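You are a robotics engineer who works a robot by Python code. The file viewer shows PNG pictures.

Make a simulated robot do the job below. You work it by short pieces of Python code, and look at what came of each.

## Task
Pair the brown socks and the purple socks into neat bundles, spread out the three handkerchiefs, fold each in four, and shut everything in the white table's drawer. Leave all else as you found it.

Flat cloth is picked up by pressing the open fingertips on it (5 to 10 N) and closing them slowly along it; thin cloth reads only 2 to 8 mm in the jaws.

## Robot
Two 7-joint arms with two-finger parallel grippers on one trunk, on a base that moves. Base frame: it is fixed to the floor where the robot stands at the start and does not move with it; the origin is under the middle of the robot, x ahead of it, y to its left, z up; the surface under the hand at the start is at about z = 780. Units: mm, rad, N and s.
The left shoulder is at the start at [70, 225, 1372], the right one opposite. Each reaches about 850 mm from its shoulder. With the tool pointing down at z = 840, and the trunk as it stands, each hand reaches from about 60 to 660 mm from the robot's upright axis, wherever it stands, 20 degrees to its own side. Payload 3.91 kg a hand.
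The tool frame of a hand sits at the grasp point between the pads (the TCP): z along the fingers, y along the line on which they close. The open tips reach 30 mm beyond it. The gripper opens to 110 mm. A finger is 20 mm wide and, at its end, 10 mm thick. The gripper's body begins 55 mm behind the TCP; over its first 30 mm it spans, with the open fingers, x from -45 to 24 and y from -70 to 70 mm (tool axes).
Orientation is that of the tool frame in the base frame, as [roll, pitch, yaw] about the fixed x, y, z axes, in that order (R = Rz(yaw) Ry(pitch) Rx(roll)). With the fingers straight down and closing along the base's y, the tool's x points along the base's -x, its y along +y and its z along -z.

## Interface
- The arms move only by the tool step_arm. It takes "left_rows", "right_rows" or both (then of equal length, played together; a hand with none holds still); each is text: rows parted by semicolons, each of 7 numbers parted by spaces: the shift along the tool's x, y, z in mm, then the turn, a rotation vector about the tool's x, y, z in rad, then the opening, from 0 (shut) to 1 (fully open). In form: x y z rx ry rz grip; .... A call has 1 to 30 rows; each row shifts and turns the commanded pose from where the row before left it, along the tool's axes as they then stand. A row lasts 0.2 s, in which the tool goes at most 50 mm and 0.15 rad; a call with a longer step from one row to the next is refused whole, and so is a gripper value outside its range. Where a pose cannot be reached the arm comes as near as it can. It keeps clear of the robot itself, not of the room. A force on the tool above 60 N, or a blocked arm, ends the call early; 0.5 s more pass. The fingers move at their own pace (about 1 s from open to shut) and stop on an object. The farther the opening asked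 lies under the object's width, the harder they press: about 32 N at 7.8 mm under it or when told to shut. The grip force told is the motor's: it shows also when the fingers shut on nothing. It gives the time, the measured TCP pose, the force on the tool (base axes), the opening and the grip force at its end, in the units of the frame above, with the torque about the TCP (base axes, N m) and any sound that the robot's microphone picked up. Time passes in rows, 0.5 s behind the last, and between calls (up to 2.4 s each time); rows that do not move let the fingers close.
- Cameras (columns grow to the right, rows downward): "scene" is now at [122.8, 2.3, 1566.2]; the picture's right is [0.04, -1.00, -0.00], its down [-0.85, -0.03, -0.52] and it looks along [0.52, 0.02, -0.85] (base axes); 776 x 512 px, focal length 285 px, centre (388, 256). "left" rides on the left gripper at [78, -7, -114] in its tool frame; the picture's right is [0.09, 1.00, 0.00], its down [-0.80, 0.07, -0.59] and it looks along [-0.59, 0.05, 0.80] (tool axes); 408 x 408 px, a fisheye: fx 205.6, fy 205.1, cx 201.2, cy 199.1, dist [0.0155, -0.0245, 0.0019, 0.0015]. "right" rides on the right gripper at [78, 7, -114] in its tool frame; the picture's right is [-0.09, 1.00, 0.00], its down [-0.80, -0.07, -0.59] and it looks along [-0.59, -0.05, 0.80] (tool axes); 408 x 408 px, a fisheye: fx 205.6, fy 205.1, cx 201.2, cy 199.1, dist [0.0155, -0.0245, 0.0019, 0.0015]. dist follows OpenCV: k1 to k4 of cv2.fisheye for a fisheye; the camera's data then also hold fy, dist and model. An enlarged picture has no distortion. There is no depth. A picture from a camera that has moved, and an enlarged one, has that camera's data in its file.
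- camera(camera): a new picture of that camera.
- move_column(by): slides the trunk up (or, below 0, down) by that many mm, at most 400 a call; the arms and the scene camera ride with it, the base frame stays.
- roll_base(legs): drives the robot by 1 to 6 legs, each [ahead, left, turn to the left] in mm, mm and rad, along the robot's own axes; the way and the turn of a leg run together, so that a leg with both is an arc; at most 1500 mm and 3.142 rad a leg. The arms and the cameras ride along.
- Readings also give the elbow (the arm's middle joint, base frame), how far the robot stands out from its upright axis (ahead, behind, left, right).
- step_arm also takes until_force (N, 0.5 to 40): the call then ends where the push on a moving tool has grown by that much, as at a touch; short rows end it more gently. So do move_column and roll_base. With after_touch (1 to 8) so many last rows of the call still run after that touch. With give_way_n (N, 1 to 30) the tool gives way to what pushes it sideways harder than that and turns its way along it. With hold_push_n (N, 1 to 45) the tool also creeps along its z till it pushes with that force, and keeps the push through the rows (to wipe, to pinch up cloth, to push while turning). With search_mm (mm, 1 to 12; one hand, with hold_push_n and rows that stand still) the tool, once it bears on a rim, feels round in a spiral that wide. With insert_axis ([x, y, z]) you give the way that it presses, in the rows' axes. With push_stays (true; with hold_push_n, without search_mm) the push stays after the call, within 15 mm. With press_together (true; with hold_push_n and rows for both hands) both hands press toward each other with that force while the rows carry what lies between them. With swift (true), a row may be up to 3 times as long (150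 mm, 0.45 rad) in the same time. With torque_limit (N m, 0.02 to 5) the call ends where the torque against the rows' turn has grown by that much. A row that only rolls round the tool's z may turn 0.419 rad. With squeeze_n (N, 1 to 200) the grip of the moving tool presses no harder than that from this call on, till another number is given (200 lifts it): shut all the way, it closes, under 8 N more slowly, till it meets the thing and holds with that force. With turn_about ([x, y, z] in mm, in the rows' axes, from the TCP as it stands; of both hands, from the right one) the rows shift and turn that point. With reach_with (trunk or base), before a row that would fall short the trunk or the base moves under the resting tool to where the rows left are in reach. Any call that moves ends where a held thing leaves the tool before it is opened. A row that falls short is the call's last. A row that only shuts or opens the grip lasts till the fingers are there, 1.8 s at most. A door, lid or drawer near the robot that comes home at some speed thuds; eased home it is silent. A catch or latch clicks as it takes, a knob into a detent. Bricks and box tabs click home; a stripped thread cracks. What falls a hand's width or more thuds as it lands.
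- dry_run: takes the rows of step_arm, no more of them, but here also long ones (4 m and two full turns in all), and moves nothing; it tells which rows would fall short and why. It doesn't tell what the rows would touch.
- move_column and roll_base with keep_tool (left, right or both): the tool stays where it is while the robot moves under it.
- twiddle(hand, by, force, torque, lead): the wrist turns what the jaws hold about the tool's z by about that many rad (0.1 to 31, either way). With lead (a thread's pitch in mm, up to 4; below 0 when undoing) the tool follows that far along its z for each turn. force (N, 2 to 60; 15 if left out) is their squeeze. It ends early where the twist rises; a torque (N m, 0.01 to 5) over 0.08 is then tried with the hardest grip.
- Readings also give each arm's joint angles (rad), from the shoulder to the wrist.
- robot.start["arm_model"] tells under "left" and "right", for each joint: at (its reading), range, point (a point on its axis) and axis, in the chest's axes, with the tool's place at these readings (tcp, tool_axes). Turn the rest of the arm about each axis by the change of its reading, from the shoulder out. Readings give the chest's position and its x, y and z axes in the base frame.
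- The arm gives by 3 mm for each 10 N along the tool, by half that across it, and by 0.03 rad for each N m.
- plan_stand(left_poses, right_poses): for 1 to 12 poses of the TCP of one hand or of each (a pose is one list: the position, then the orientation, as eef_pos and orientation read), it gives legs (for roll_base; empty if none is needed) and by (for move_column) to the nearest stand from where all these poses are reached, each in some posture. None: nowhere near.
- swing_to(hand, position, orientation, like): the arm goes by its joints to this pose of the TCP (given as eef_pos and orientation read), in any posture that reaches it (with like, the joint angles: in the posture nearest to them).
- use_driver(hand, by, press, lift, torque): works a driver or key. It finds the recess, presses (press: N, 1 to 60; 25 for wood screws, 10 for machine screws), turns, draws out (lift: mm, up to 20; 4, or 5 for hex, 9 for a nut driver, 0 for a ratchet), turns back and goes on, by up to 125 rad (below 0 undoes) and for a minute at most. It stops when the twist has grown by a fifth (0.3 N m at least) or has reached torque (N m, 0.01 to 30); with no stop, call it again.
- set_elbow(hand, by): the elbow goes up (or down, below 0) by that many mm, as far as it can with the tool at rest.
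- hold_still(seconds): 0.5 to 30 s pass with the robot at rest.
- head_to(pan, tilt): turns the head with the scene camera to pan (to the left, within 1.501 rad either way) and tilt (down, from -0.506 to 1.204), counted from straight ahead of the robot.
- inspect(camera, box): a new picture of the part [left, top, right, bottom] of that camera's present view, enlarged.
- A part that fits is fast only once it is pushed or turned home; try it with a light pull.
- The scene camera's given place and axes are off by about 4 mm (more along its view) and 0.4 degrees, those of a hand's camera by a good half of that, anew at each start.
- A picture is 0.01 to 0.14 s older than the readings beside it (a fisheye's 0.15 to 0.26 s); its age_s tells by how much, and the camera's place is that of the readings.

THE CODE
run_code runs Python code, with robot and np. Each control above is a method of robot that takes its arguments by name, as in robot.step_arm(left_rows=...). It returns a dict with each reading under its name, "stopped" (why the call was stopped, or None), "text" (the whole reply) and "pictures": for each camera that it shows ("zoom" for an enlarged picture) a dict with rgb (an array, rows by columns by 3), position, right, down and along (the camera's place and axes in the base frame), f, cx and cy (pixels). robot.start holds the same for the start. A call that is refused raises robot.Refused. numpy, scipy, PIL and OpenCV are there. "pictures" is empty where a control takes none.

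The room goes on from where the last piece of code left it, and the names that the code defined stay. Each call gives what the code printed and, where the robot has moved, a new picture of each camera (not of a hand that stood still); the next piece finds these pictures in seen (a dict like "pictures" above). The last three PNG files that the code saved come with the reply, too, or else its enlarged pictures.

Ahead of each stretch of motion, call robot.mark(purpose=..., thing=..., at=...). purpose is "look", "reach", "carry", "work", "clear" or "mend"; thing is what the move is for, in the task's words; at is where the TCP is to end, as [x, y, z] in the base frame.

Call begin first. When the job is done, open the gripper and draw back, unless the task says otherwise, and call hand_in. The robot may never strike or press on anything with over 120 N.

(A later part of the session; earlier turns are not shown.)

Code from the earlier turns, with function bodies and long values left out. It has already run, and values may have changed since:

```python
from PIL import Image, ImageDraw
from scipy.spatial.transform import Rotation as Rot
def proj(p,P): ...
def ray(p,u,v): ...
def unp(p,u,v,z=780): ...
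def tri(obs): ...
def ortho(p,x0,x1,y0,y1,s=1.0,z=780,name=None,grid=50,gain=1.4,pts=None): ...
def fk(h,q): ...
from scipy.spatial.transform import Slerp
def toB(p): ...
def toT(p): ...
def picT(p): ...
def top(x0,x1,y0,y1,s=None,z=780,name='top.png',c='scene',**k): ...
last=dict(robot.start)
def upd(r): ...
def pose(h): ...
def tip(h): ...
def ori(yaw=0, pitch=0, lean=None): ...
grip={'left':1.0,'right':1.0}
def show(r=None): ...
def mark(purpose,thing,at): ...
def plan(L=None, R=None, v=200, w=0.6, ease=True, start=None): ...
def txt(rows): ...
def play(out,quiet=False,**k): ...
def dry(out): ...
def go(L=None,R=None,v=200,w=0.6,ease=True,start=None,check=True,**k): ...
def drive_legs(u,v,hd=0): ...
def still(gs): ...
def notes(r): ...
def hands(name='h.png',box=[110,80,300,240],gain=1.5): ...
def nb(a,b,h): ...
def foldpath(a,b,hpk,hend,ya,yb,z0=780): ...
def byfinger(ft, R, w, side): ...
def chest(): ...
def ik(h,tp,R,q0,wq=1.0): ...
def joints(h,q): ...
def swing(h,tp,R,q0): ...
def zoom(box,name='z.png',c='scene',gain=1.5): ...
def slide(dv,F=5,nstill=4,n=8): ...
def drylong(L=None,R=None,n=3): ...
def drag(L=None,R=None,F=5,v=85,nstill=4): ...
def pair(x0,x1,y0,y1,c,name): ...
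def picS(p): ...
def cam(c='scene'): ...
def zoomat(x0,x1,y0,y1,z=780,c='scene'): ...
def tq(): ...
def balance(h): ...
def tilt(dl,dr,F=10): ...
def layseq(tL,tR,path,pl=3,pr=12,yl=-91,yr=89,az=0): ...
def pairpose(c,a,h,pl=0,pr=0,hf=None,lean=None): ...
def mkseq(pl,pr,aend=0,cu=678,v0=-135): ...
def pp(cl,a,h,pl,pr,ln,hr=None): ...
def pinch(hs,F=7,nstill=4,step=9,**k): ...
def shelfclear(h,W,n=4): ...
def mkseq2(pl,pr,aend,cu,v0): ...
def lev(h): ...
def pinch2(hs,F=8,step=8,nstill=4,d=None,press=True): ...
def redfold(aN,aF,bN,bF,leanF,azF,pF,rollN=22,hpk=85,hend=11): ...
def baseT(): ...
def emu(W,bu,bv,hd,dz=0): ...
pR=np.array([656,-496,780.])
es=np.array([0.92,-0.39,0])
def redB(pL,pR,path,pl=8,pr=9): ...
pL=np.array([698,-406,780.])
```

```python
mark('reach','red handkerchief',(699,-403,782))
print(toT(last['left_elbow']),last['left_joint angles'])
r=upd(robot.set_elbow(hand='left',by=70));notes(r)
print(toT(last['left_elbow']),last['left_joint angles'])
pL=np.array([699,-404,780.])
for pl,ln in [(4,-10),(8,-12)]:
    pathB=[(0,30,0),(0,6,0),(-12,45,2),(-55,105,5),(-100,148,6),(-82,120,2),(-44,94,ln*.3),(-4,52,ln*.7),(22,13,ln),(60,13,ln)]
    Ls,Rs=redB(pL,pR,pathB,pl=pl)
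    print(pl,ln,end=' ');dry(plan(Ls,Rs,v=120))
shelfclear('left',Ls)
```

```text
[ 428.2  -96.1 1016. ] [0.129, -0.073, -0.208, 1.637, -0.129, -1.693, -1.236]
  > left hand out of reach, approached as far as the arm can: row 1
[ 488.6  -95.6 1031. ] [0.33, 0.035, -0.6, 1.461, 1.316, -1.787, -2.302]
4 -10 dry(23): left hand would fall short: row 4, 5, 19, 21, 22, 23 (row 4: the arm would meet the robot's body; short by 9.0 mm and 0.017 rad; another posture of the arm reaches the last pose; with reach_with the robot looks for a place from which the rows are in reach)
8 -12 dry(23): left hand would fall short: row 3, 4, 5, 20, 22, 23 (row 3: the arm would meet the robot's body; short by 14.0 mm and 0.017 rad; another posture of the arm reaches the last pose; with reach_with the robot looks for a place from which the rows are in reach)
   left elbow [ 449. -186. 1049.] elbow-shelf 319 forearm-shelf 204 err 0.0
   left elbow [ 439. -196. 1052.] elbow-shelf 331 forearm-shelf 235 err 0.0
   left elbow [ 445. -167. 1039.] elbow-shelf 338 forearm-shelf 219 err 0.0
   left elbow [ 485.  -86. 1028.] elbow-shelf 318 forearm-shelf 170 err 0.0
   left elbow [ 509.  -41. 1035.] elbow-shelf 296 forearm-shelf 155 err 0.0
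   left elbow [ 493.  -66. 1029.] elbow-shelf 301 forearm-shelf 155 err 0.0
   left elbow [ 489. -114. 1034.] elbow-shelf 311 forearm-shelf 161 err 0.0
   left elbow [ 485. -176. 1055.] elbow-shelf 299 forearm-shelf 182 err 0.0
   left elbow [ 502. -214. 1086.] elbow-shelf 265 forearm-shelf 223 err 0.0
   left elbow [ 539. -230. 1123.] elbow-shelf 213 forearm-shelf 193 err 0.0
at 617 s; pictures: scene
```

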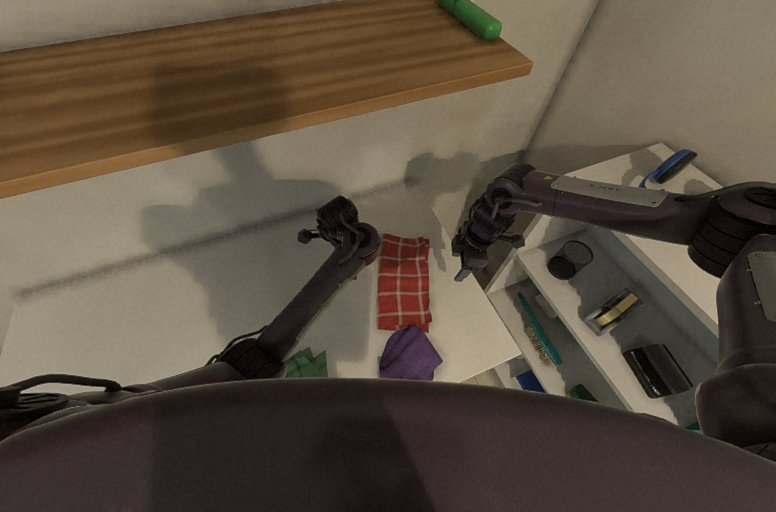

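```python
OL=ori(-114,4)
def path_q(h,W,q):
    p0,R0_=W[0][0],W[0][1]
    for wp in W:
        sl=Slerp([0,1],Rot.from_matrix([R0_,wp[1]]))
        for t in (.33,.66,1): q,e=ik(h,p0+(wp[0]-p0)*t,sl(t).as_matrix(),q)
        J=joints(h,q);dist=lambda P:np.hypot(max(700-P[0],0),max(1262-P[2],P[2]-1298,0))
        print('   ',J[3].round(),q.round(2),round(dist(J[3])),round(min(dist(J[3]+(J[4]-J[3])*s) for s in np.linspace(0,1,12))),round(e,1));p0,R0_=wp[0],wp[1]
pathB=[(0,40,0),(0,6,0),(-12,45,2),(-55,105,5),(-100,148,6),(-82,120,2),(-44,94,-3),(-4,52,-7),(22,13,-10),(60,13,-10)]
Ls,Rs=redB(pL,pR,pathB,pl=5)
for q0 in ([0.7,0.15,-0.9,1.2,-1.2,-0.8,0.2],[0.9,0.2,-1.3,1.2,-1.1,-0.5,0.3]):
    q,e=ik('left',Ls[0][0],Ls[0][1],np.array(q0));print(q.round(2),e);path_q('left',Ls,q)
```

```text
[ 0.8  0.1 -0.9  1.1 -1.5 -0.8  0.5] 0.0025503138642193335
    [ 599. -111. 1105.] [ 0.8  0.1 -0.9  1.1 -1.5 -0.8  0.5] 186 169 0.0
    [ 594. -111. 1100.] [ 0.8  0.1 -0.9  1.  -1.3 -0.8  0.4] 194 187 0.0
    [ 602.  -95. 1104.] [ 0.8  0.2 -0.9  1.2 -1.5 -0.8  0.6] 186 166 0.0
    [ 655.  -63. 1172.] [ 1.1  0.4 -1.4  1.6 -1.5 -0.5  1.1] 101 97 0.0
    [ 675.  -57. 1222.] [ 1.2  0.4 -1.5  1.9 -1.5 -0.4  1.4] 47 47 0.0
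    [ 672.  -63. 1213.] [ 1.2  0.4 -1.5  1.7 -1.4 -0.3  1.2] 57 57 0.0
    [ 668.  -87. 1209.] [ 1.2  0.3 -1.6  1.4 -1.4 -0.2  1.1] 61 61 0.0
    [ 656. -131. 1202.] [ 1.2  0.2 -1.6  1.  -1.3 -0.1  0.8] 75 75 0.0
    [ 625. -193. 1194.] [ 1.2 -0.1 -1.7  0.5 -1.3  0.1  0.6] 102 100 0.0
    [ 588. -244. 1198.] [ 1.2 -0.3 -2.5  0.3 -0.9  0.8  0.9] 129 119 0.0
[ 1.   0.2 -1.2  1.1 -1.4 -0.5  0.7] 0.0016813365771781719
    [ 633. -105. 1145.] [ 1.   0.2 -1.2  1.1 -1.4 -0.5  0.7] 135 134 0.0
    [ 626. -110. 1136.] [ 0.9  0.2 -1.3  1.  -1.3 -0.5  0.6] 146 146 0.0
    [ 633.  -90. 1140.] [ 0.9  0.3 -1.2  1.2 -1.4 -0.6  0.8] 139 138 0.0
    [ 655.  -63. 1172.] [ 1.1  0.4 -1.4  1.6 -1.5 -0.5  1.1] 101 97 0.0
    [ 675.  -57. 1222.] [ 1.2  0.4 -1.5  1.9 -1.5 -0.4  1.4] 47 47 0.0
    [ 672.  -63. 1213.] [ 1.2  0.4 -1.5  1.7 -1.4 -0.3  1.2] 57 57 0.0
    [ 668.  -87. 1209.] [ 1.2  0.3 -1.6  1.4 -1.4 -0.2  1.1] 61 61 0.0
    [ 656. -131. 1202.] [ 1.2  0.2 -1.6  1.  -1.3 -0.1  0.8] 75 75 0.0
    [ 625. -193. 1194.] [ 1.2 -0.1 -1.7  0.5 -1.3  0.1  0.6] 102 100 0.0
    [ 588. -244. 1198.] [ 1.2 -0.3 -2.5  0.3 -0.9  0.8  0.9] 129 119 0.0
at 617 s; pictures: none, as the robot has not moved
```

```python
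def path_q(h,W,q,dz=0):
    up=np.array([0,0,-dz]);p0,R0_=W[0][0],W[0][1]
    for wp in W:
        sl=Slerp([0,1],Rot.from_matrix([R0_,wp[1]]))
        for t in (.33,.66,1): q,e=ik(h,p0+(wp[0]-p0)*t+up,sl(t).as_matrix(),q)
        J=joints(h,q)-up;dist=lambda P:np.hypot(max(700-P[0],0),max(1262-P[2],P[2]-1298,0))
        print('   ',J[3].round(),' '.join('%.2f'%x for x in q),round(dist(J[3])),round(min(dist(J[3]+(J[4]-J[3])*s) for s in np.linspace(0,1,12))),round(e,1));p0,R0_=wp[0],wp[1]
pathB=[(0,40,0),(0,6,0),(-12,45,3),(-55,105,10),(-100,146,14),(-82,118,10),(-44,92,4),(-4,52,-4),(22,13,-8),(55,13,-8)]
Ls,Rs=redB(pL,pR,pathB,pl=5)
for dz in (-90,):
  for q0 in ([0.9,0.2,-1.3,1.2,-1.1,-0.5,0.3],):
    q,e=ik('left',Ls[0][0]-[0,0,dz],Ls[0][1],np.array(q0));path_q('left',Ls,q,dz)
  print('right');path_q('right',Rs,np.array(last['right_joint angles']),dz)
print('same trunk');q,e=ik('left',Ls[0][0],Ls[0][1],np.array([0.7,0.15,-0.9,1.2,-1.2,-0.8,0.2]));path_q('left',Ls,q,0)
```

```text
[ 668.  -98. 1124.] 1.23 0.30 -1.41 1.32 -1.47 -0.28 0.97 141 141 0.0
    [ 663. -100. 1111.] 1.18 0.29 -1.44 1.27 -1.39 -0.31 0.91 156 156 0.0
    [ 670.  -85. 1122.] 1.22 0.34 -1.41 1.45 -1.46 -0.34 1.04 143 143 0.0
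    [ 684.  -63. 1174.] 1.40 0.44 -1.53 1.84 -1.47 -0.31 1.36 90 90 0.0
    [ 688.  -63. 1225.] 1.59 0.44 -1.61 2.10 -1.47 -0.25 1.63 39 39 0.0
    [ 688.  -62. 1210.] 1.54 0.44 -1.65 1.96 -1.40 -0.23 1.50 54 54 0.0
    [ 686.  -74. 1199.] 1.51 0.40 -1.67 1.71 -1.35 -0.12 1.30 64 64 0.0
    [ 680. -111. 1183.] 1.46 0.28 -1.72 1.34 -1.33 0.04 1.06 81 81 0.0
    [ 666. -149. 1167.] 1.41 0.14 -1.79 1.01 -1.30 0.15 0.89 101 101 0.0
    [ 652. -184. 1168.] 1.42 0.01 -1.85 0.75 -1.30 0.26 0.77 106 106 0.0
right
    [ 404. -684. 1188.] 1.47 0.49 -1.79 1.52 -1.17 0.01 1.03 305 163 0.0
    [ 407. -679. 1172.] 1.42 0.46 -1.82 1.46 -1.11 -0.02 0.99 306 195 0.0
    [ 393. -694. 1190.] 1.48 0.54 -1.79 1.64 -1.15 -0.07 1.08 316 169 0.0
    [ 363. -717. 1215.] 1.57 0.66 -1.73 1.99 -1.22 -0.19 1.28 340 174 0.0
    [ 350. -724. 1234.] 1.64 0.71 -1.68 2.24 -1.31 -0.23 1.48 351 211 0.0
    [ 357. -721. 1221.] 1.59 0.69 -1.72 2.10 -1.26 -0.20 1.37 346 189 0.0
    [ 376. -709. 1211.] 1.55 0.61 -1.74 1.84 -1.23 -0.07 1.21 328 154 0.0
    [ 410. -680. 1195.] 1.50 0.46 -1.78 1.48 -1.22 0.10 1.02 298 148 0.0
    [ 437. -648. 1177.] 1.44 0.32 -1.84 1.17 -1.21 0.21 0.89 277 172 0.0
    [ 456. -621. 1177.] 1.45 0.21 -1.88 0.95 -1.21 0.30 0.79 258 163 0.0
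same trunk
    [ 599. -111. 1105.] 0.78 0.15 -0.86 1.06 -1.47 -0.85 0.54 186 169 0.0
    [ 594. -111. 1100.] 0.75 0.15 -0.90 0.99 -1.33 -0.83 0.42 194 187 0.0
    [ 596.  -93. 1097.] 0.73 0.20 -0.88 1.21 -1.47 -0.88 0.61 195 171 0.0
    [ 646.  -53. 1156.] 0.98 0.41 -1.29 1.67 -1.47 -0.66 1.10 118 106 0.0
    [ 672.  -52. 1212.] 1.21 0.45 -1.53 1.96 -1.47 -0.58 1.44 58 58 0.0
    [ 669.  -53. 1203.] 1.18 0.44 -1.53 1.81 -1.38 -0.53 1.28 67 67 0.0
    [ 667.  -71. 1200.] 1.17 0.38 -1.53 1.55 -1.33 -0.39 1.09 71 71 0.0
    [ 657. -118. 1194.] 1.17 0.22 -1.55 1.11 -1.30 -0.20 0.84 80 80 0.0
    [ 632. -176. 1188.] 1.16 0.01 -1.63 0.64 -1.26 -0.04 0.62 100 100 0.0
    [ 594. -239. 1199.] 1.22 -0.25 -2.16 0.25 -1.14 0.51 0.68 124 113 0.0
at 617 s; pictures: none, as the robot has not moved
```

```python
r=upd(robot.roll_base(legs=drive_legs(236,-226,np.radians(-31)),keep_tool='right'));notes(r)
print(baseT(),tip('left'),tip('right'))
OL=ori(-114,5)
swing('left',pL+[0,4,45],OL,[0.15,-0.05,-0.22,1.55,-0.3,-1.6,-1.0])
print(toT(last['left_elbow']),last['left_joint angles'],tip('left'))
for pl,ln in [(5,-8),(5,-3),(8,0)]:
    pathB=[(0,22,0),(0,6,0),(-12,45,3),(-55,105,8),(-100,146,10),(-82,118,7),(-44,92,3),(-4,52,ln*.6),(22,13,ln),(58,13,ln)]
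    Ls,Rs=redB(pL,pR,pathB,pl=pl)
    print(pl,ln,end=' ');dry(plan(Ls,Rs,v=120))
```

```text
(array([ 235.7, -225.7]), np.float64(-30.97982798272361)) [ 712.3 -388.5  849.3] [ 620.6 -580.1  845. ]
[ 442.2 -134.9 1018. ] [0.145, -0.129, -0.157, 1.536, -0.211, -1.676, -1.063] [ 699.4 -399.7  824.9]
5 -8 dry(23): left hand would fall short: row 20, 21, 22, 23 (row 20: the arm would meet the robot's body; short by 8.0 mm and 0.0 rad; another posture of the arm reaches the last pose; with reach_with the robot looks for a place from which the rows are in reach)
5 -3 dry(23): every row is in reach
8 0 dry(23): left hand would fall short: row 20, 21, 22, 23 (row 20: the arm would meet the robot's body; short by 16.0 mm and 0.0 rad; another posture of the arm reaches the last pose; with reach_with the robot looks for a place from which the rows are in reach)
at 622 s; pictures: scene, left
```

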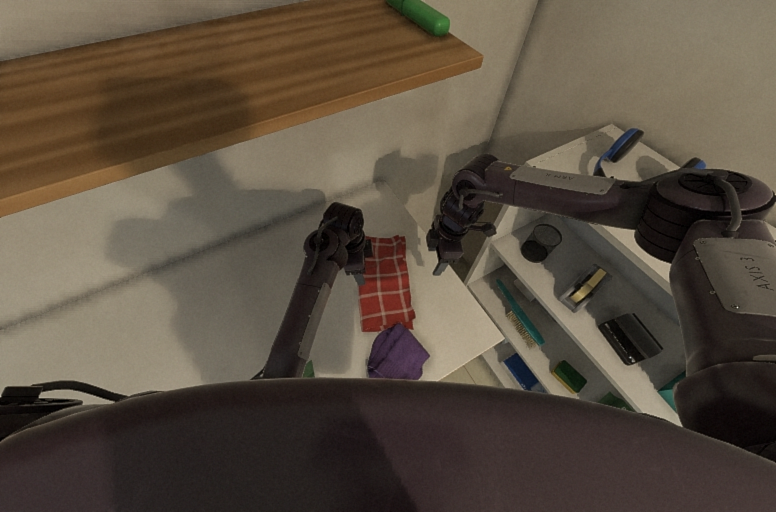

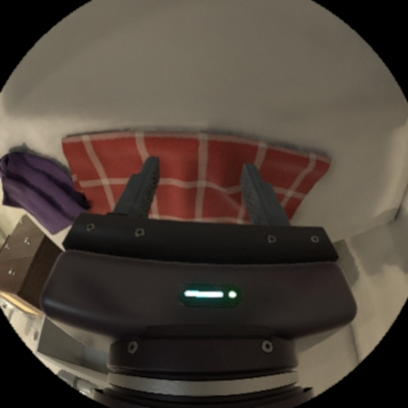

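```python
OL=ori(-114,4);OR=ori(66,8)
go(L=[(pL+[0,1,26],OL,66),(pL+[0,0,6],OL,66)],R=[(pR+[-5,-12,26],OR,66),(pR+[0,0,7],OR,66)],v=[140,70])
mark('work','red handkerchief',(699,-404,781))
upd(robot.step_arm(left_rows=still([grip['left']]*4),right_rows=still([grip['right']]*4),hold_push_n=11))
print(tip('left'),tip('right'),lev('left'),lev('right'),last['left_contact_force'],last['right_contact_force'],toT(last['left_wrist_torque']),toT(last['right_wrist_torque']))
hands(box=[80,90,330,250])
```

```text
[ 698.6 -405.3  781.9] [ 656.8 -494.6  782.9] 0.09 -0.09 [1.0, 1.7, 10.4] [0.8, -0.6, 12.0] [ 0.2  0.4 -0. ] [-0.1  0.4 -0.1]
at 625 s; pictures: scene, right, left, h.png
```

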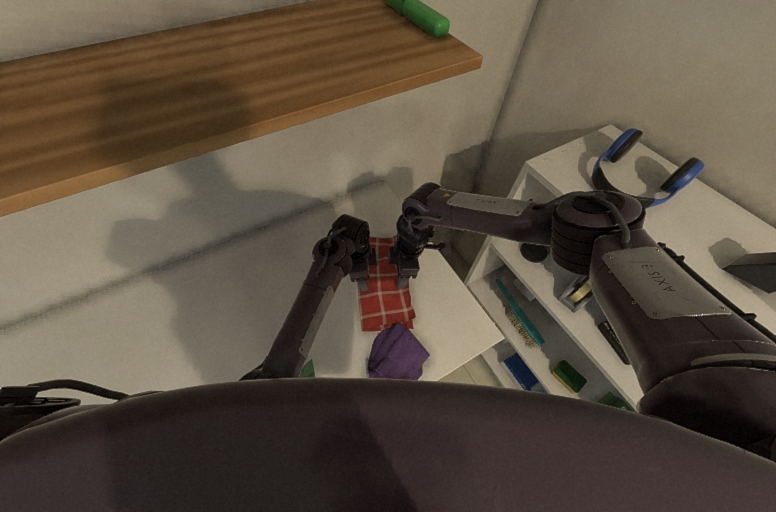

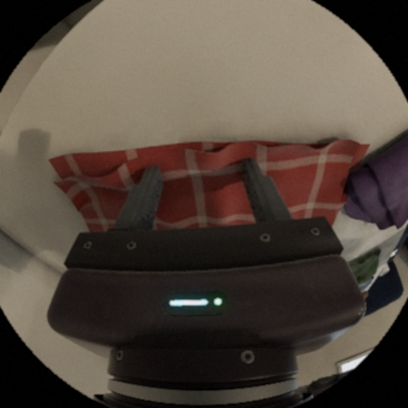

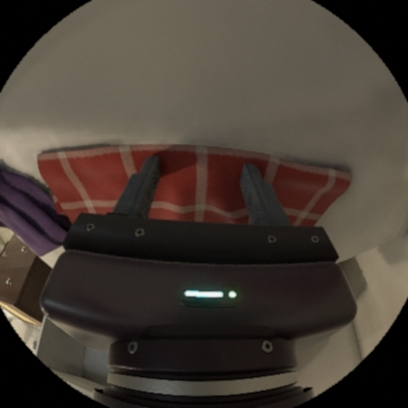

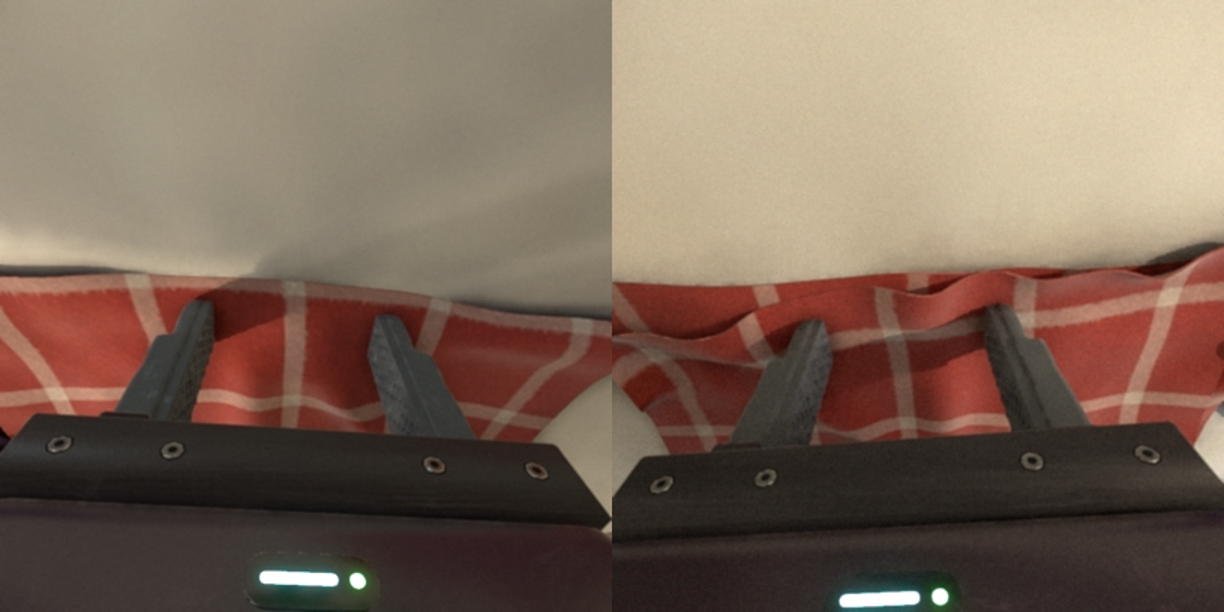

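```python
pinch2(['left','right'],11,step=8,press=False,d={'left':0.15,'right':-0.35})
if min(last['left_finger_force'],last['right_finger_force'])<22:
    upd(robot.step_arm(left_rows=still([0]),right_rows=still([0]),squeeze_n=27))
    print(last['left_grip_width'],last['left_finger_force'],last['right_grip_width'],last['right_finger_force'])
hands(box=[60,90,350,250])
top(420,860,-640,-240,name='top.png',grid=25)
```

```text
left level 0.09 fix 0.15 force [1.0, 1.7, 10.4]
right level -0.09 fix -0.35 force [0.8, -0.6, 12.0]
pinch {'left': (array([ 698.7, -406.1,  782. ]), 10.5, 29.8, 0.02), 'right': (array([ 658.8, -494.4,  783. ]), 2.8, 26.5, 0.09)}
at 631 s; pictures: scene, right, left, h.png, top.png
```

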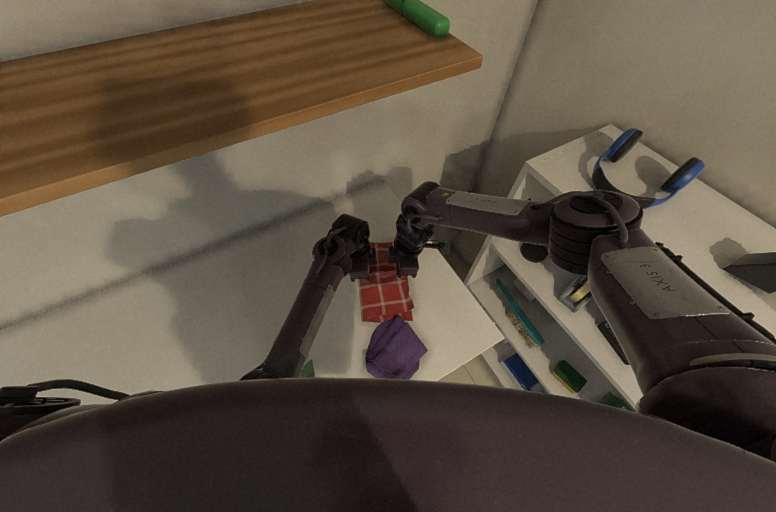

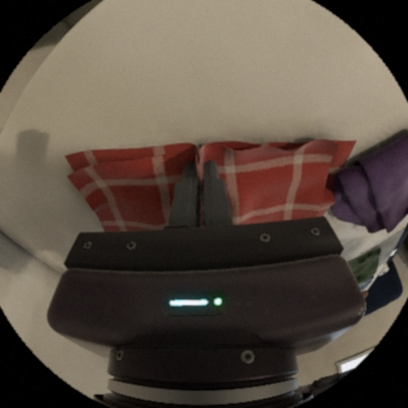

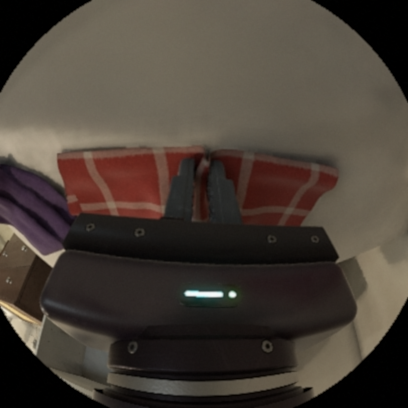

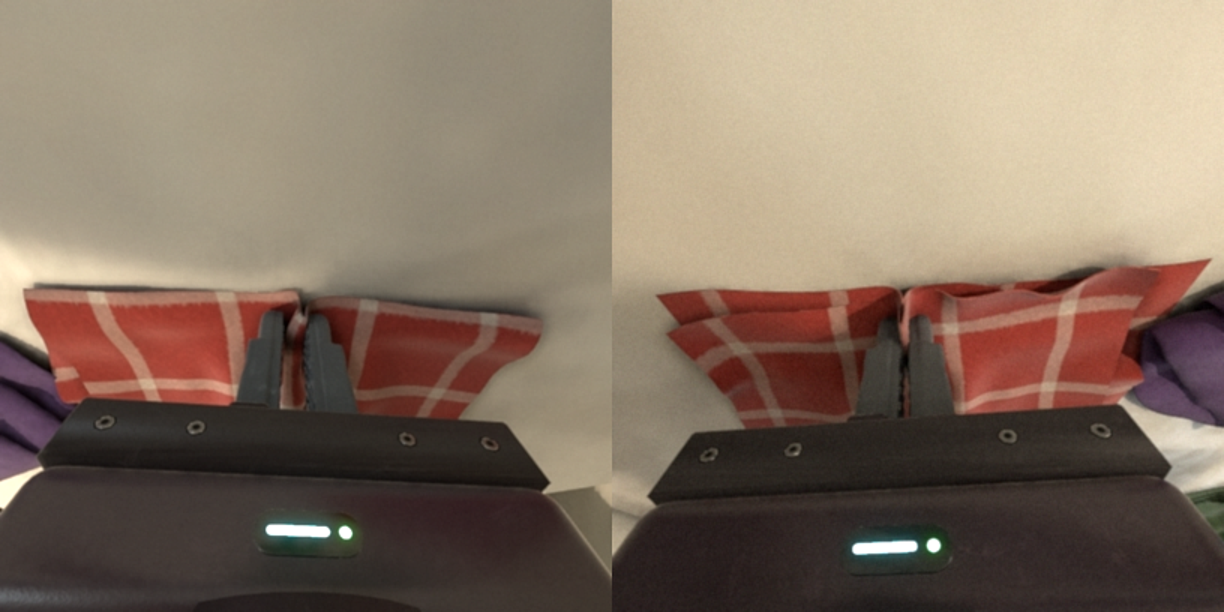

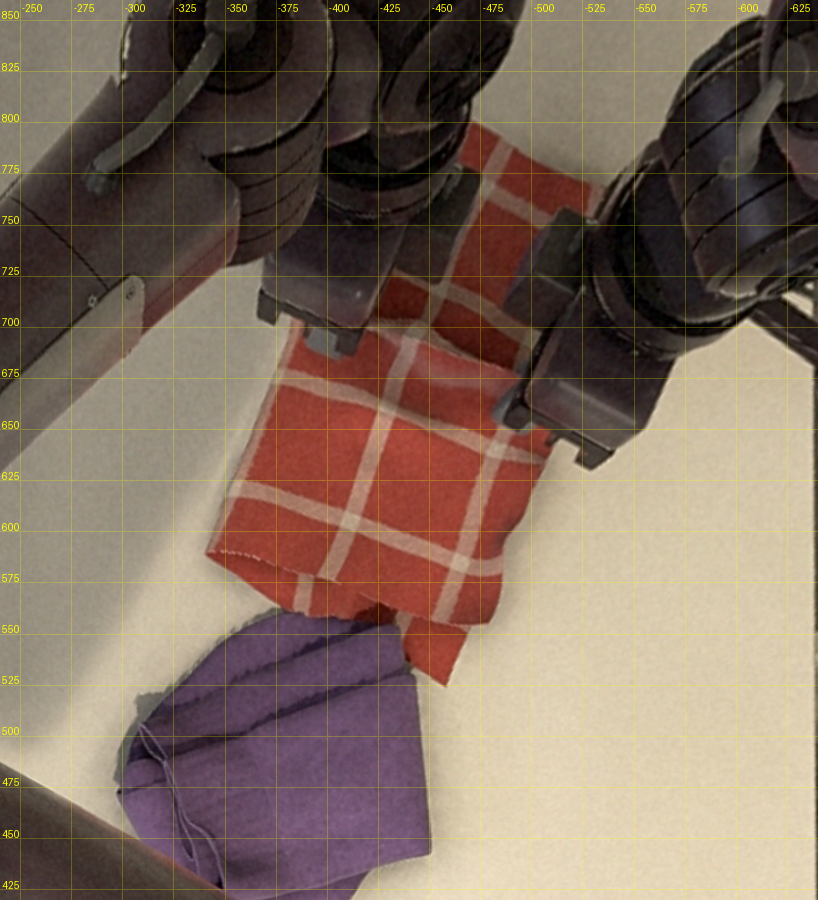

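```python
qL=tip('left');qR=tip('right');qL[2]=qR[2]=780
dv=(qL-qR)/np.linalg.norm(qL-qR);qL=qL+dv*1.5;qR=qR-dv*1.5
pathB=[(-10,45,3),(-50,105,8),(-98,146,10)]
Ls,Rs=redB(qL,qR,pathB,pl=4,pr=8)
mark('work','red handkerchief',Ls[-1][0])
go(Ls[:1],Rs[:1],v=70)
print(tip('left'),tip('right'),last['left_grip_width'],last['right_grip_width'],last['left_finger_force'],last['right_finger_force'])
hands(box=[80,70,330,250])
```

```text
[ 689.5 -399.7  818.8] [ 646.7 -492.2  819.7] 8.7 2.8 23.7 26.6
at 633 s; pictures: scene, right, left, h.png
```

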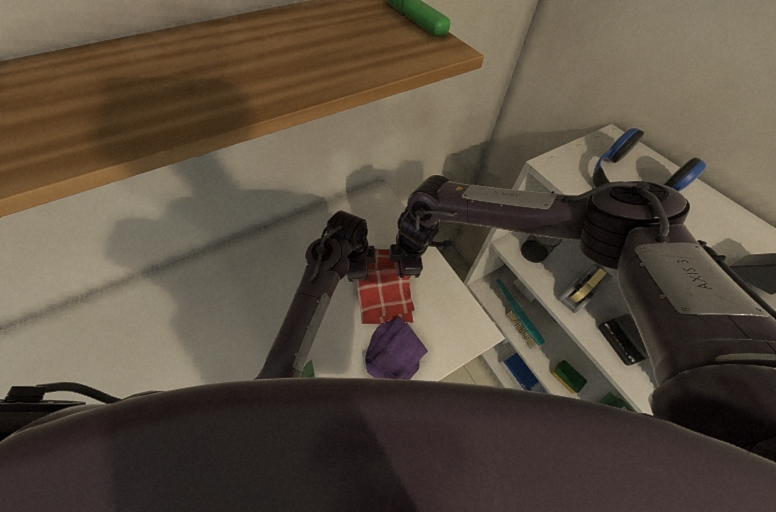

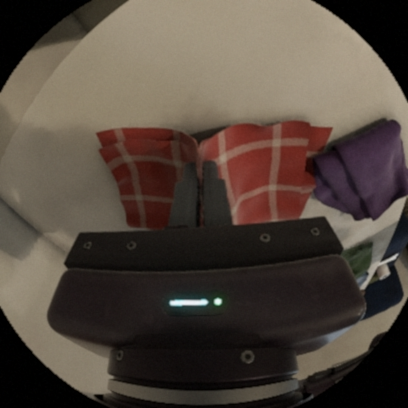

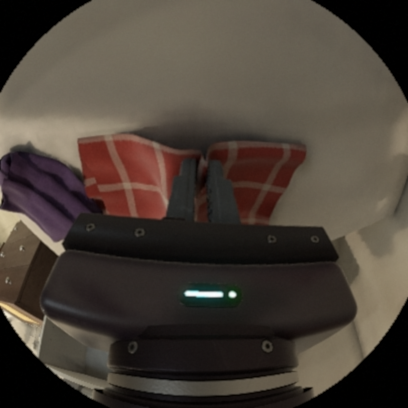

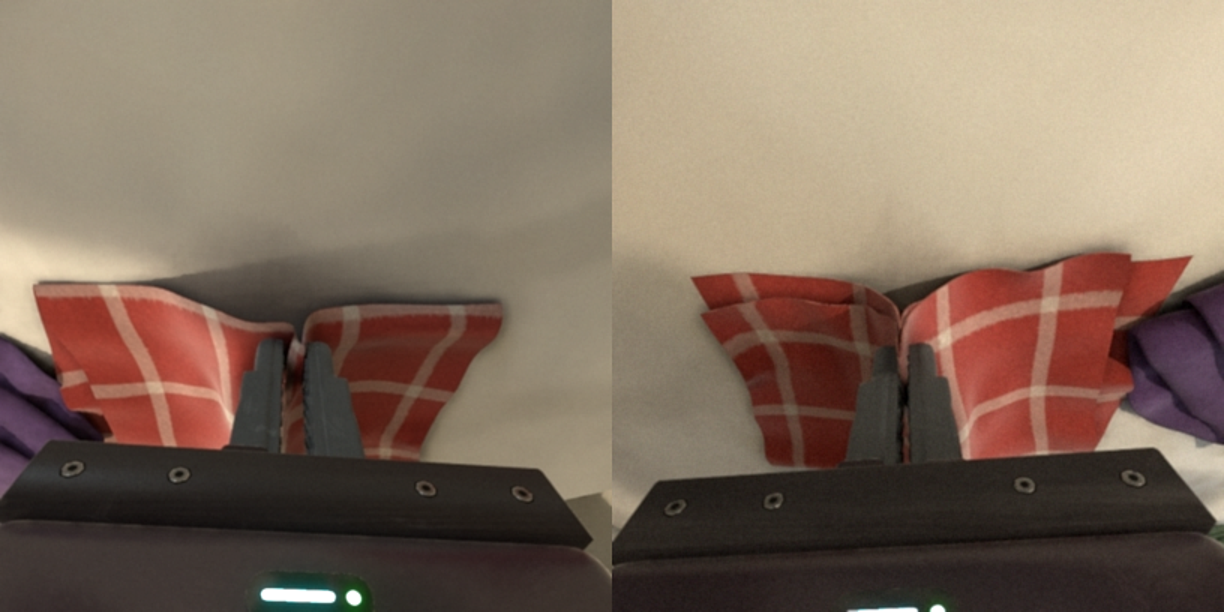

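```python
go(Ls[1:],Rs[1:],v=110,squeeze_n=29)
print(tip('left'),tip('right'),last['left_grip_width'],last['right_grip_width'],last['left_finger_force'],last['right_finger_force'])
hands(box=[90,50,330,250])
zoom([320,240,470,385],'z.png',gain=1.5)
```

```text
[ 608.5 -367.4  926. ] [ 567.7 -457.6  926.1] 8.7 2.8 23.6 26.8
at 636 s; pictures: scene, right, left, h.png, z.png
```

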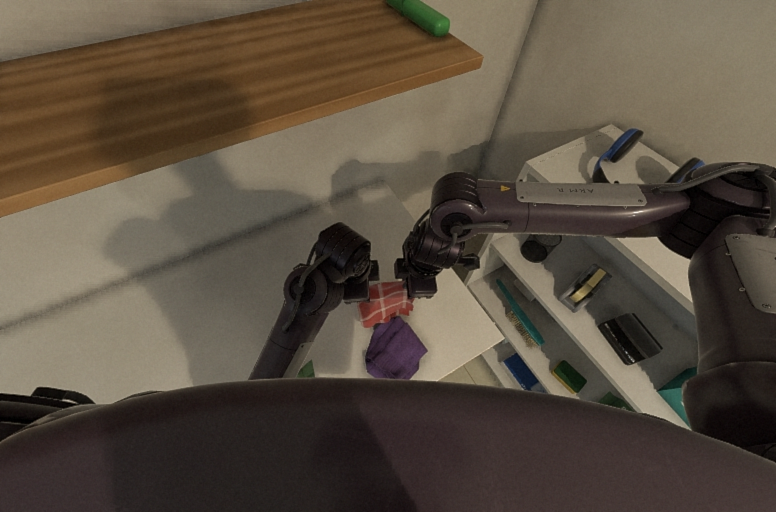

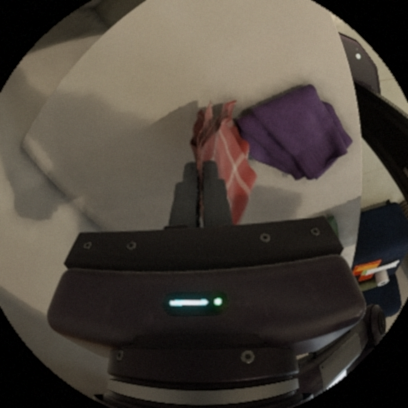

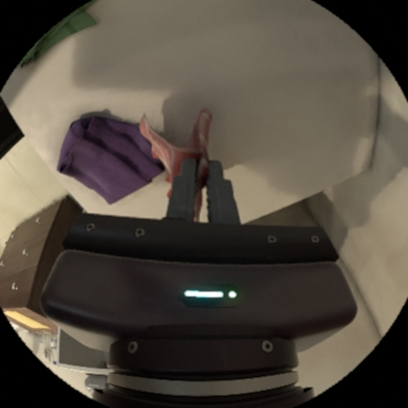

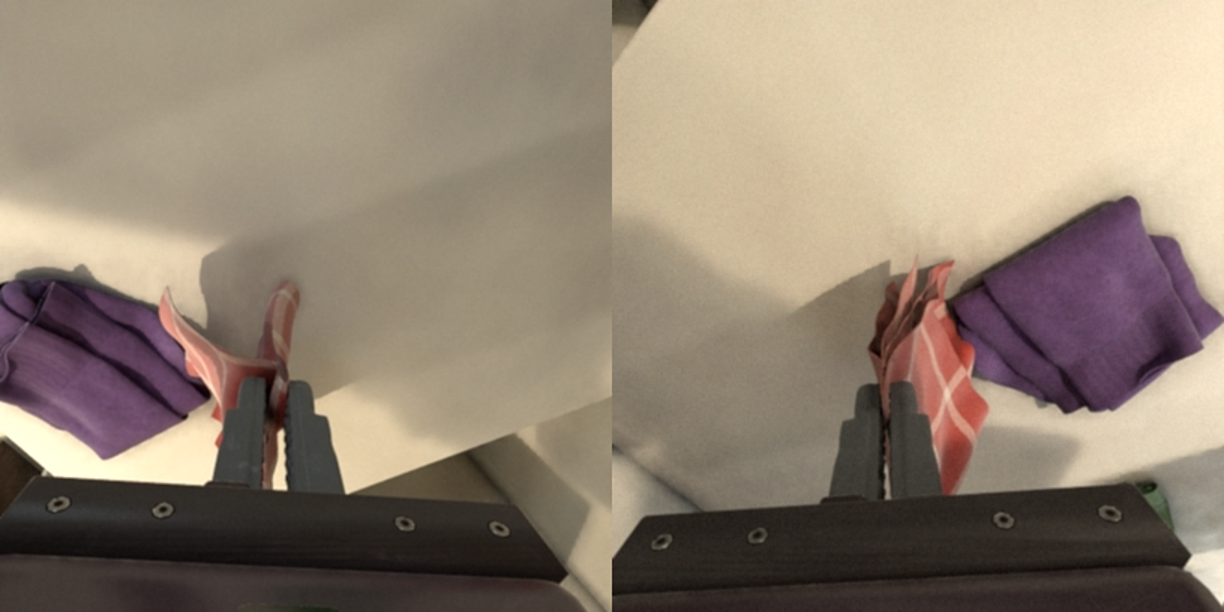

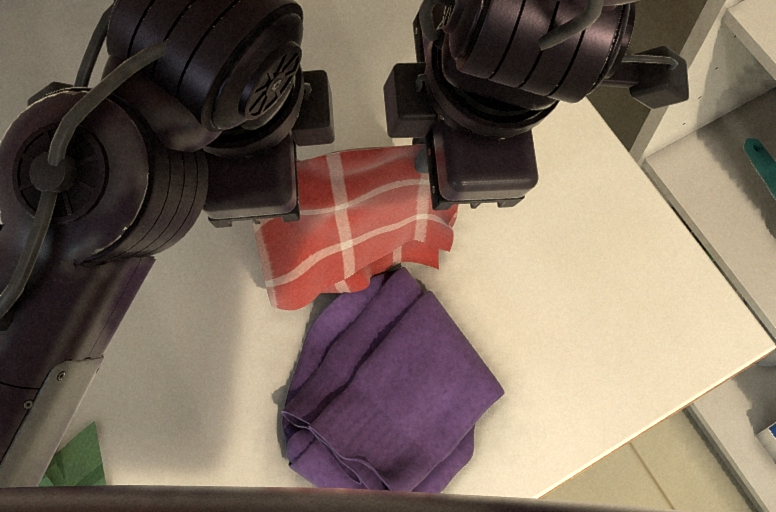

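```python
ok=False
for ln in (-10,-6,-3,0,3):
    pathB=[(-120,146,11),(-102,117,8),(-64,91,3),(-24,52,ln*.6),(6,13,ln),(42,13,ln)]
    Ls,Rs=redB(qL,qR,pathB,pl=5,pr=8)
    t=dry(plan(Ls,Rs,v=110));t2=dry(plan(Ls[:-1],Rs[:-1],v=110))
    if 'every row' in t and 'every row' in t2: ok=True;break
print(ln)
if ok:
    mark('work','red handkerchief',Ls[-2][0])
    go(Ls[:-1],Rs[:-1],v=110)
    print(tip('left'),tip('right'),last['left_grip_width'],last['right_grip_width'])
    hands(box=[60,70,350,250]);top(420,800,-620,-240,name='top.png',grid=25)
```

```text
dry(13): left hand would fall short: row 10, 11, 12, 13 (row 10: the arm would meet the robot's body; short by 10.0 mm and 0.017 rad; another posture of the arm reaches the last pose; with reach_with the robot looks for a place from which the rows are in reach)
dry(11): left hand would fall short: row 10, 11 (row 10: the arm would meet the robot's body; short by 11.0 mm and 0.017 rad; another posture of the arm reaches the last pose; with reach_with the robot looks for a place from which the rows are in reach)
dry(13): left hand would fall short: row 11, 12, 13 (row 11: the arm would meet the robot's body; short by 15.0 mm and 0.017 rad; another posture of the arm reaches the last pose; with reach_with the robot looks for a place from which the rows are in reach)
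dry(11): left hand would fall short: row 10, 11 (row 10: the arm would meet the robot's body; short by 7.0 mm and 0.0 rad; another posture of the arm reaches the last pose; with reach_with the robot looks for a place from which the rows are in reach)
dry(13): every row is in reach
dry(11): every row is in reach
-3
[ 704.5 -406.5  792.7] [ 664.1 -497.5  793.7] 8.7 2.8
at 640 s; pictures: scene, right, left, h.png, top.png
```

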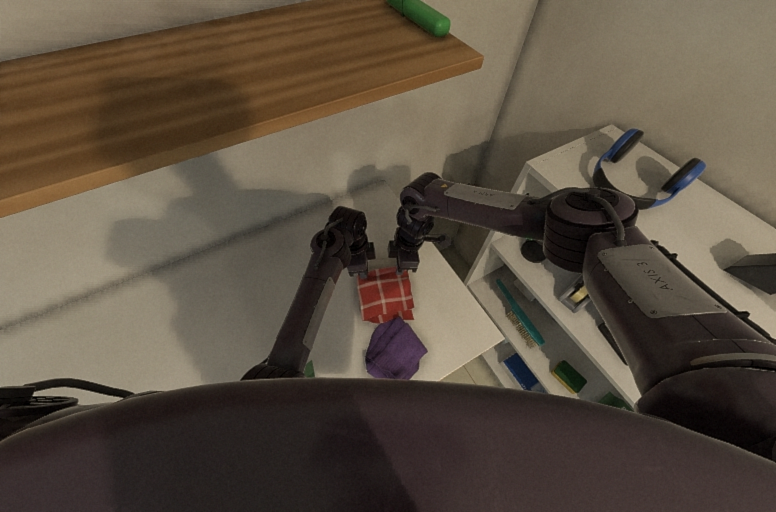

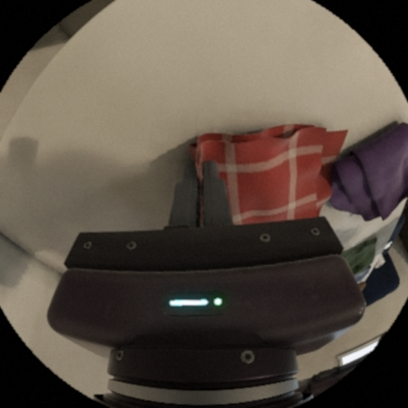

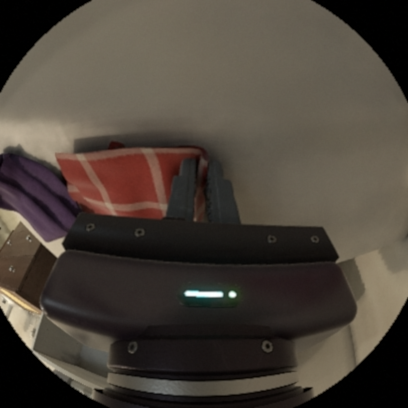

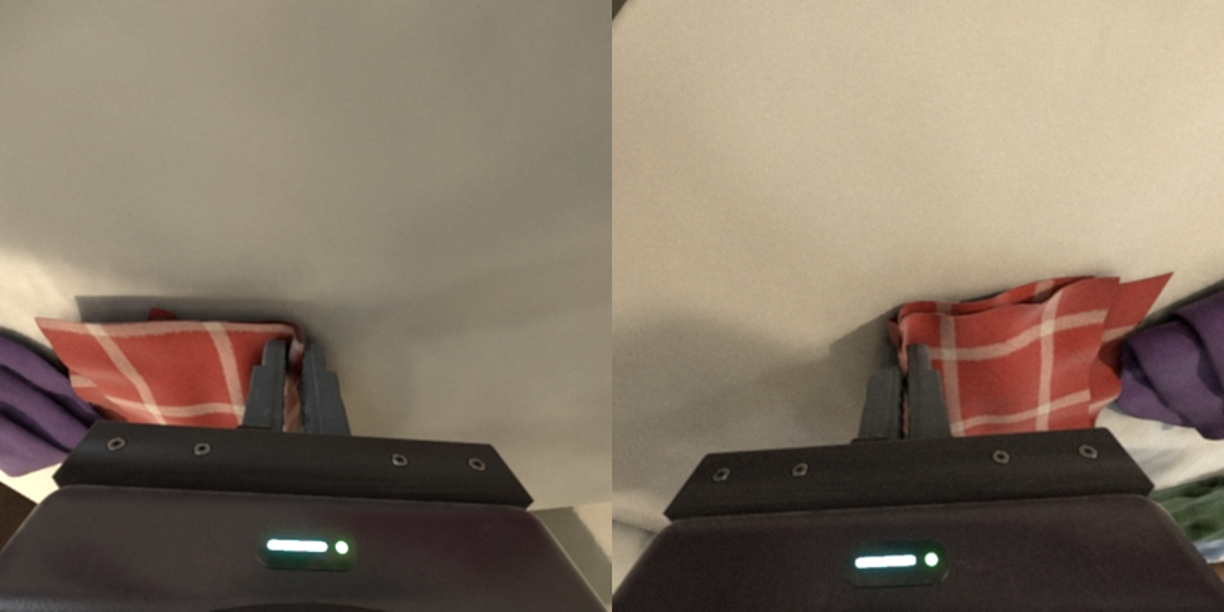

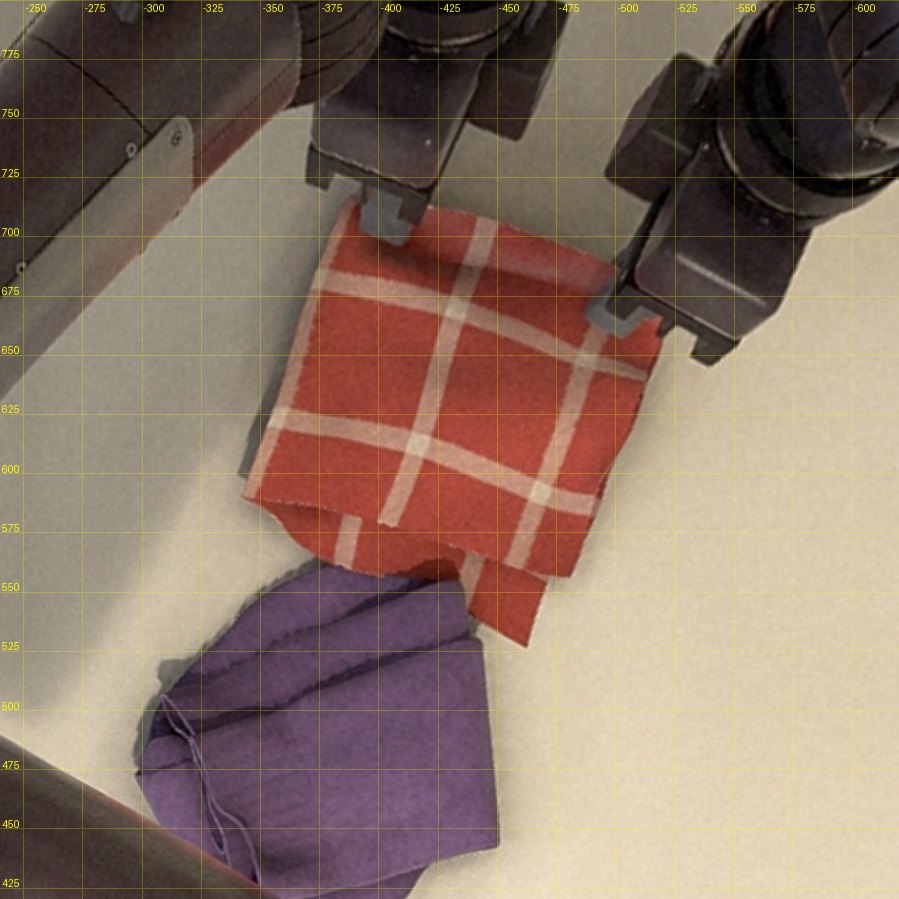

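```python
tL=tip('left');tR=tip('right');RL=pose('left')[1];RR=pose('right')[1]
ok=False
for dl in (0,8,16):
    el=np.array([0.39,0.92,0])*dl
    Lw=[(tL+es*9+[0,0,1],RL,30),(tL+es*42+el+[0,0,2],ori(-114,5,lean=(2,-23)),30),(tL+es*42+el+[8,20,45],ori(-114,5,lean=(6,-23)),30),((680,-315,850),ori(-114,8,lean=(6,-23)),24)]
    Rw=[(tR+es*9+[0,0,1],RR,28),(tR+es*42+[0,0,1],RR,28),(tR+es*42+[-6,-15,45],RR,28),((610,-575,850),ori(66,12),24)]
    vv=[25,70,130,180]
    t=dry(plan(Lw,Rw,v=vv))
    if 'every row' in t: ok=True;break
if ok:
    mark('clear','red handkerchief',Lw[-1][0])
    go(Lw,Rw,v=vv,squeeze_n=200)
    top(400,800,-620,-240,name='top.png',grid=25)
    hands(box=[60,120,350,250])
```

```text
dry(11): every row is in reach
at 642 s; pictures: scene, right, left, top.png, h.png
```

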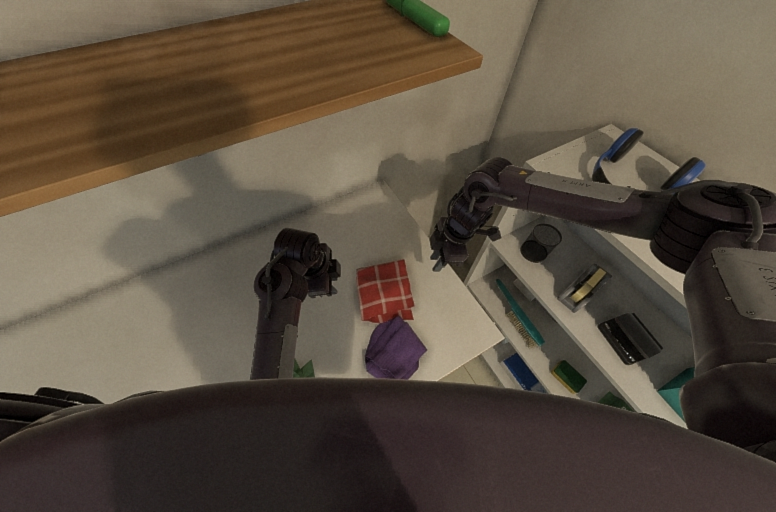

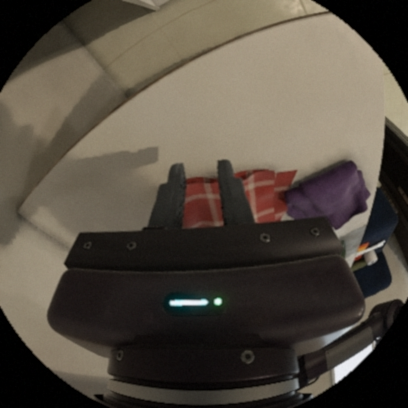

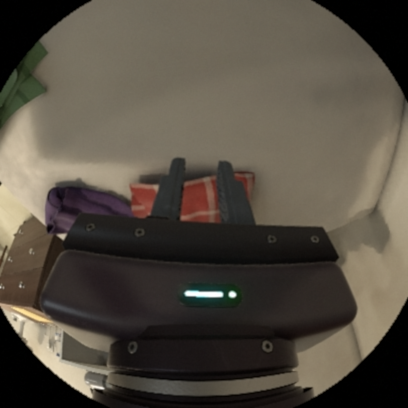

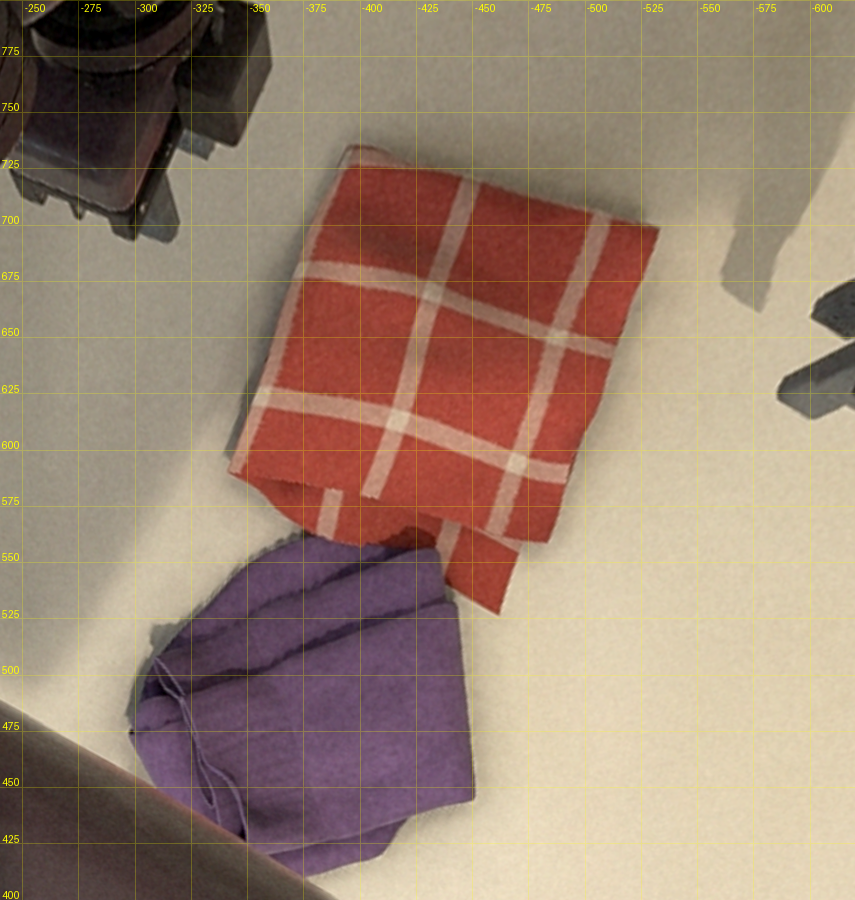

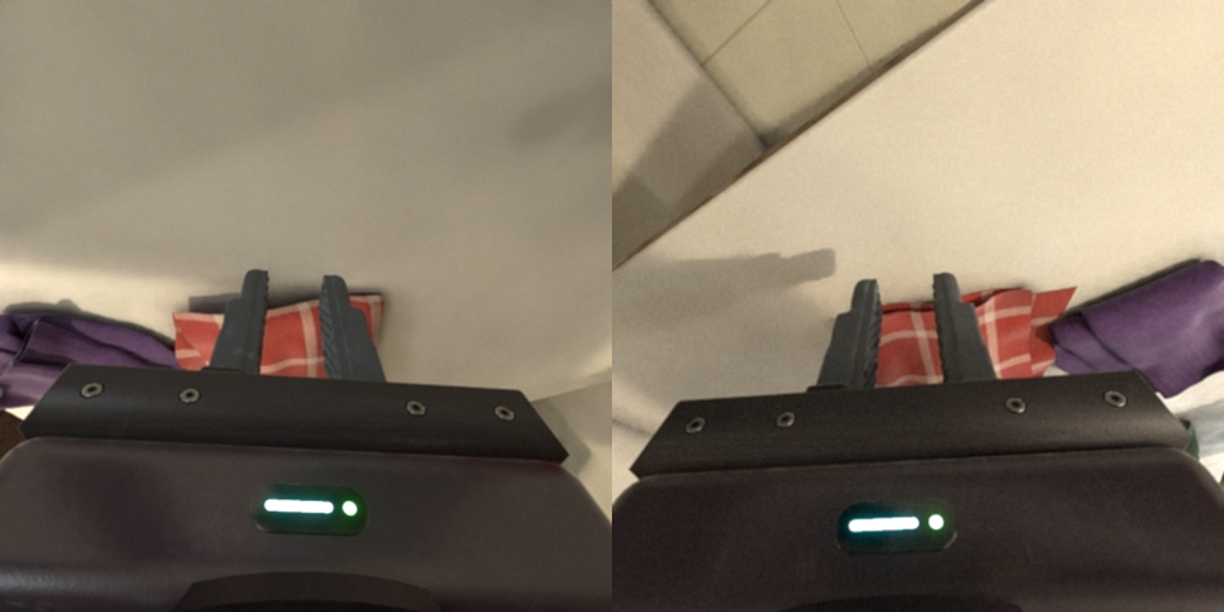

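```python
p=cam('scene');Image.fromarray(np.clip(p['rgb']*1.4,0,255).astype(np.uint8)).resize((1552,1024)).save('s.png')
top(300,850,-700,450,name='top.png')
print(baseT(),tip('left'),tip('right'))
print([k for k in last.keys()])
```

```text
(array([ 235.7, -225.7]), np.float64(-30.97982798272361)) [ 681.1 -315.   849.9] [ 610.7 -575.6  849.1]
['stopped', 'text', 't', 'left_eef_pos', 'left_orientation', 'left_contact_force', 'left_wrist_torque', 'left_grip_width', 'left_finger_force', 'left_joint angles', 'left_elbow', 'right_eef_pos', 'right_orientation', 'right_contact_force', 'right_wrist_torque', 'right_grip_width', 'right_finger_force', 'right_joint angles', 'right_elbow', 'trunk travel left (down, up)', 'robot x, y, heading', 'stands out', 'chest position', 'chest axes', 'head pan, tilt', 'pictures', 'arm_model', "left joints allow a turn about the tool's z of", "right joints allow a turn about the tool's z of", 'left_mean force', 'right_mean force', 'right hand out of reach, approached as far as the arm can', 'left_still pressing with', 'stopped in row 10 (right hand)', 'stopped in row 15 (right hand)', 'stopped in row 7 (right hand)', 'stopped in row 3 (right hand)', 'left hand out of reach, approached as far as the arm can']
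at 642 s; pictures: s.png, top.png
```

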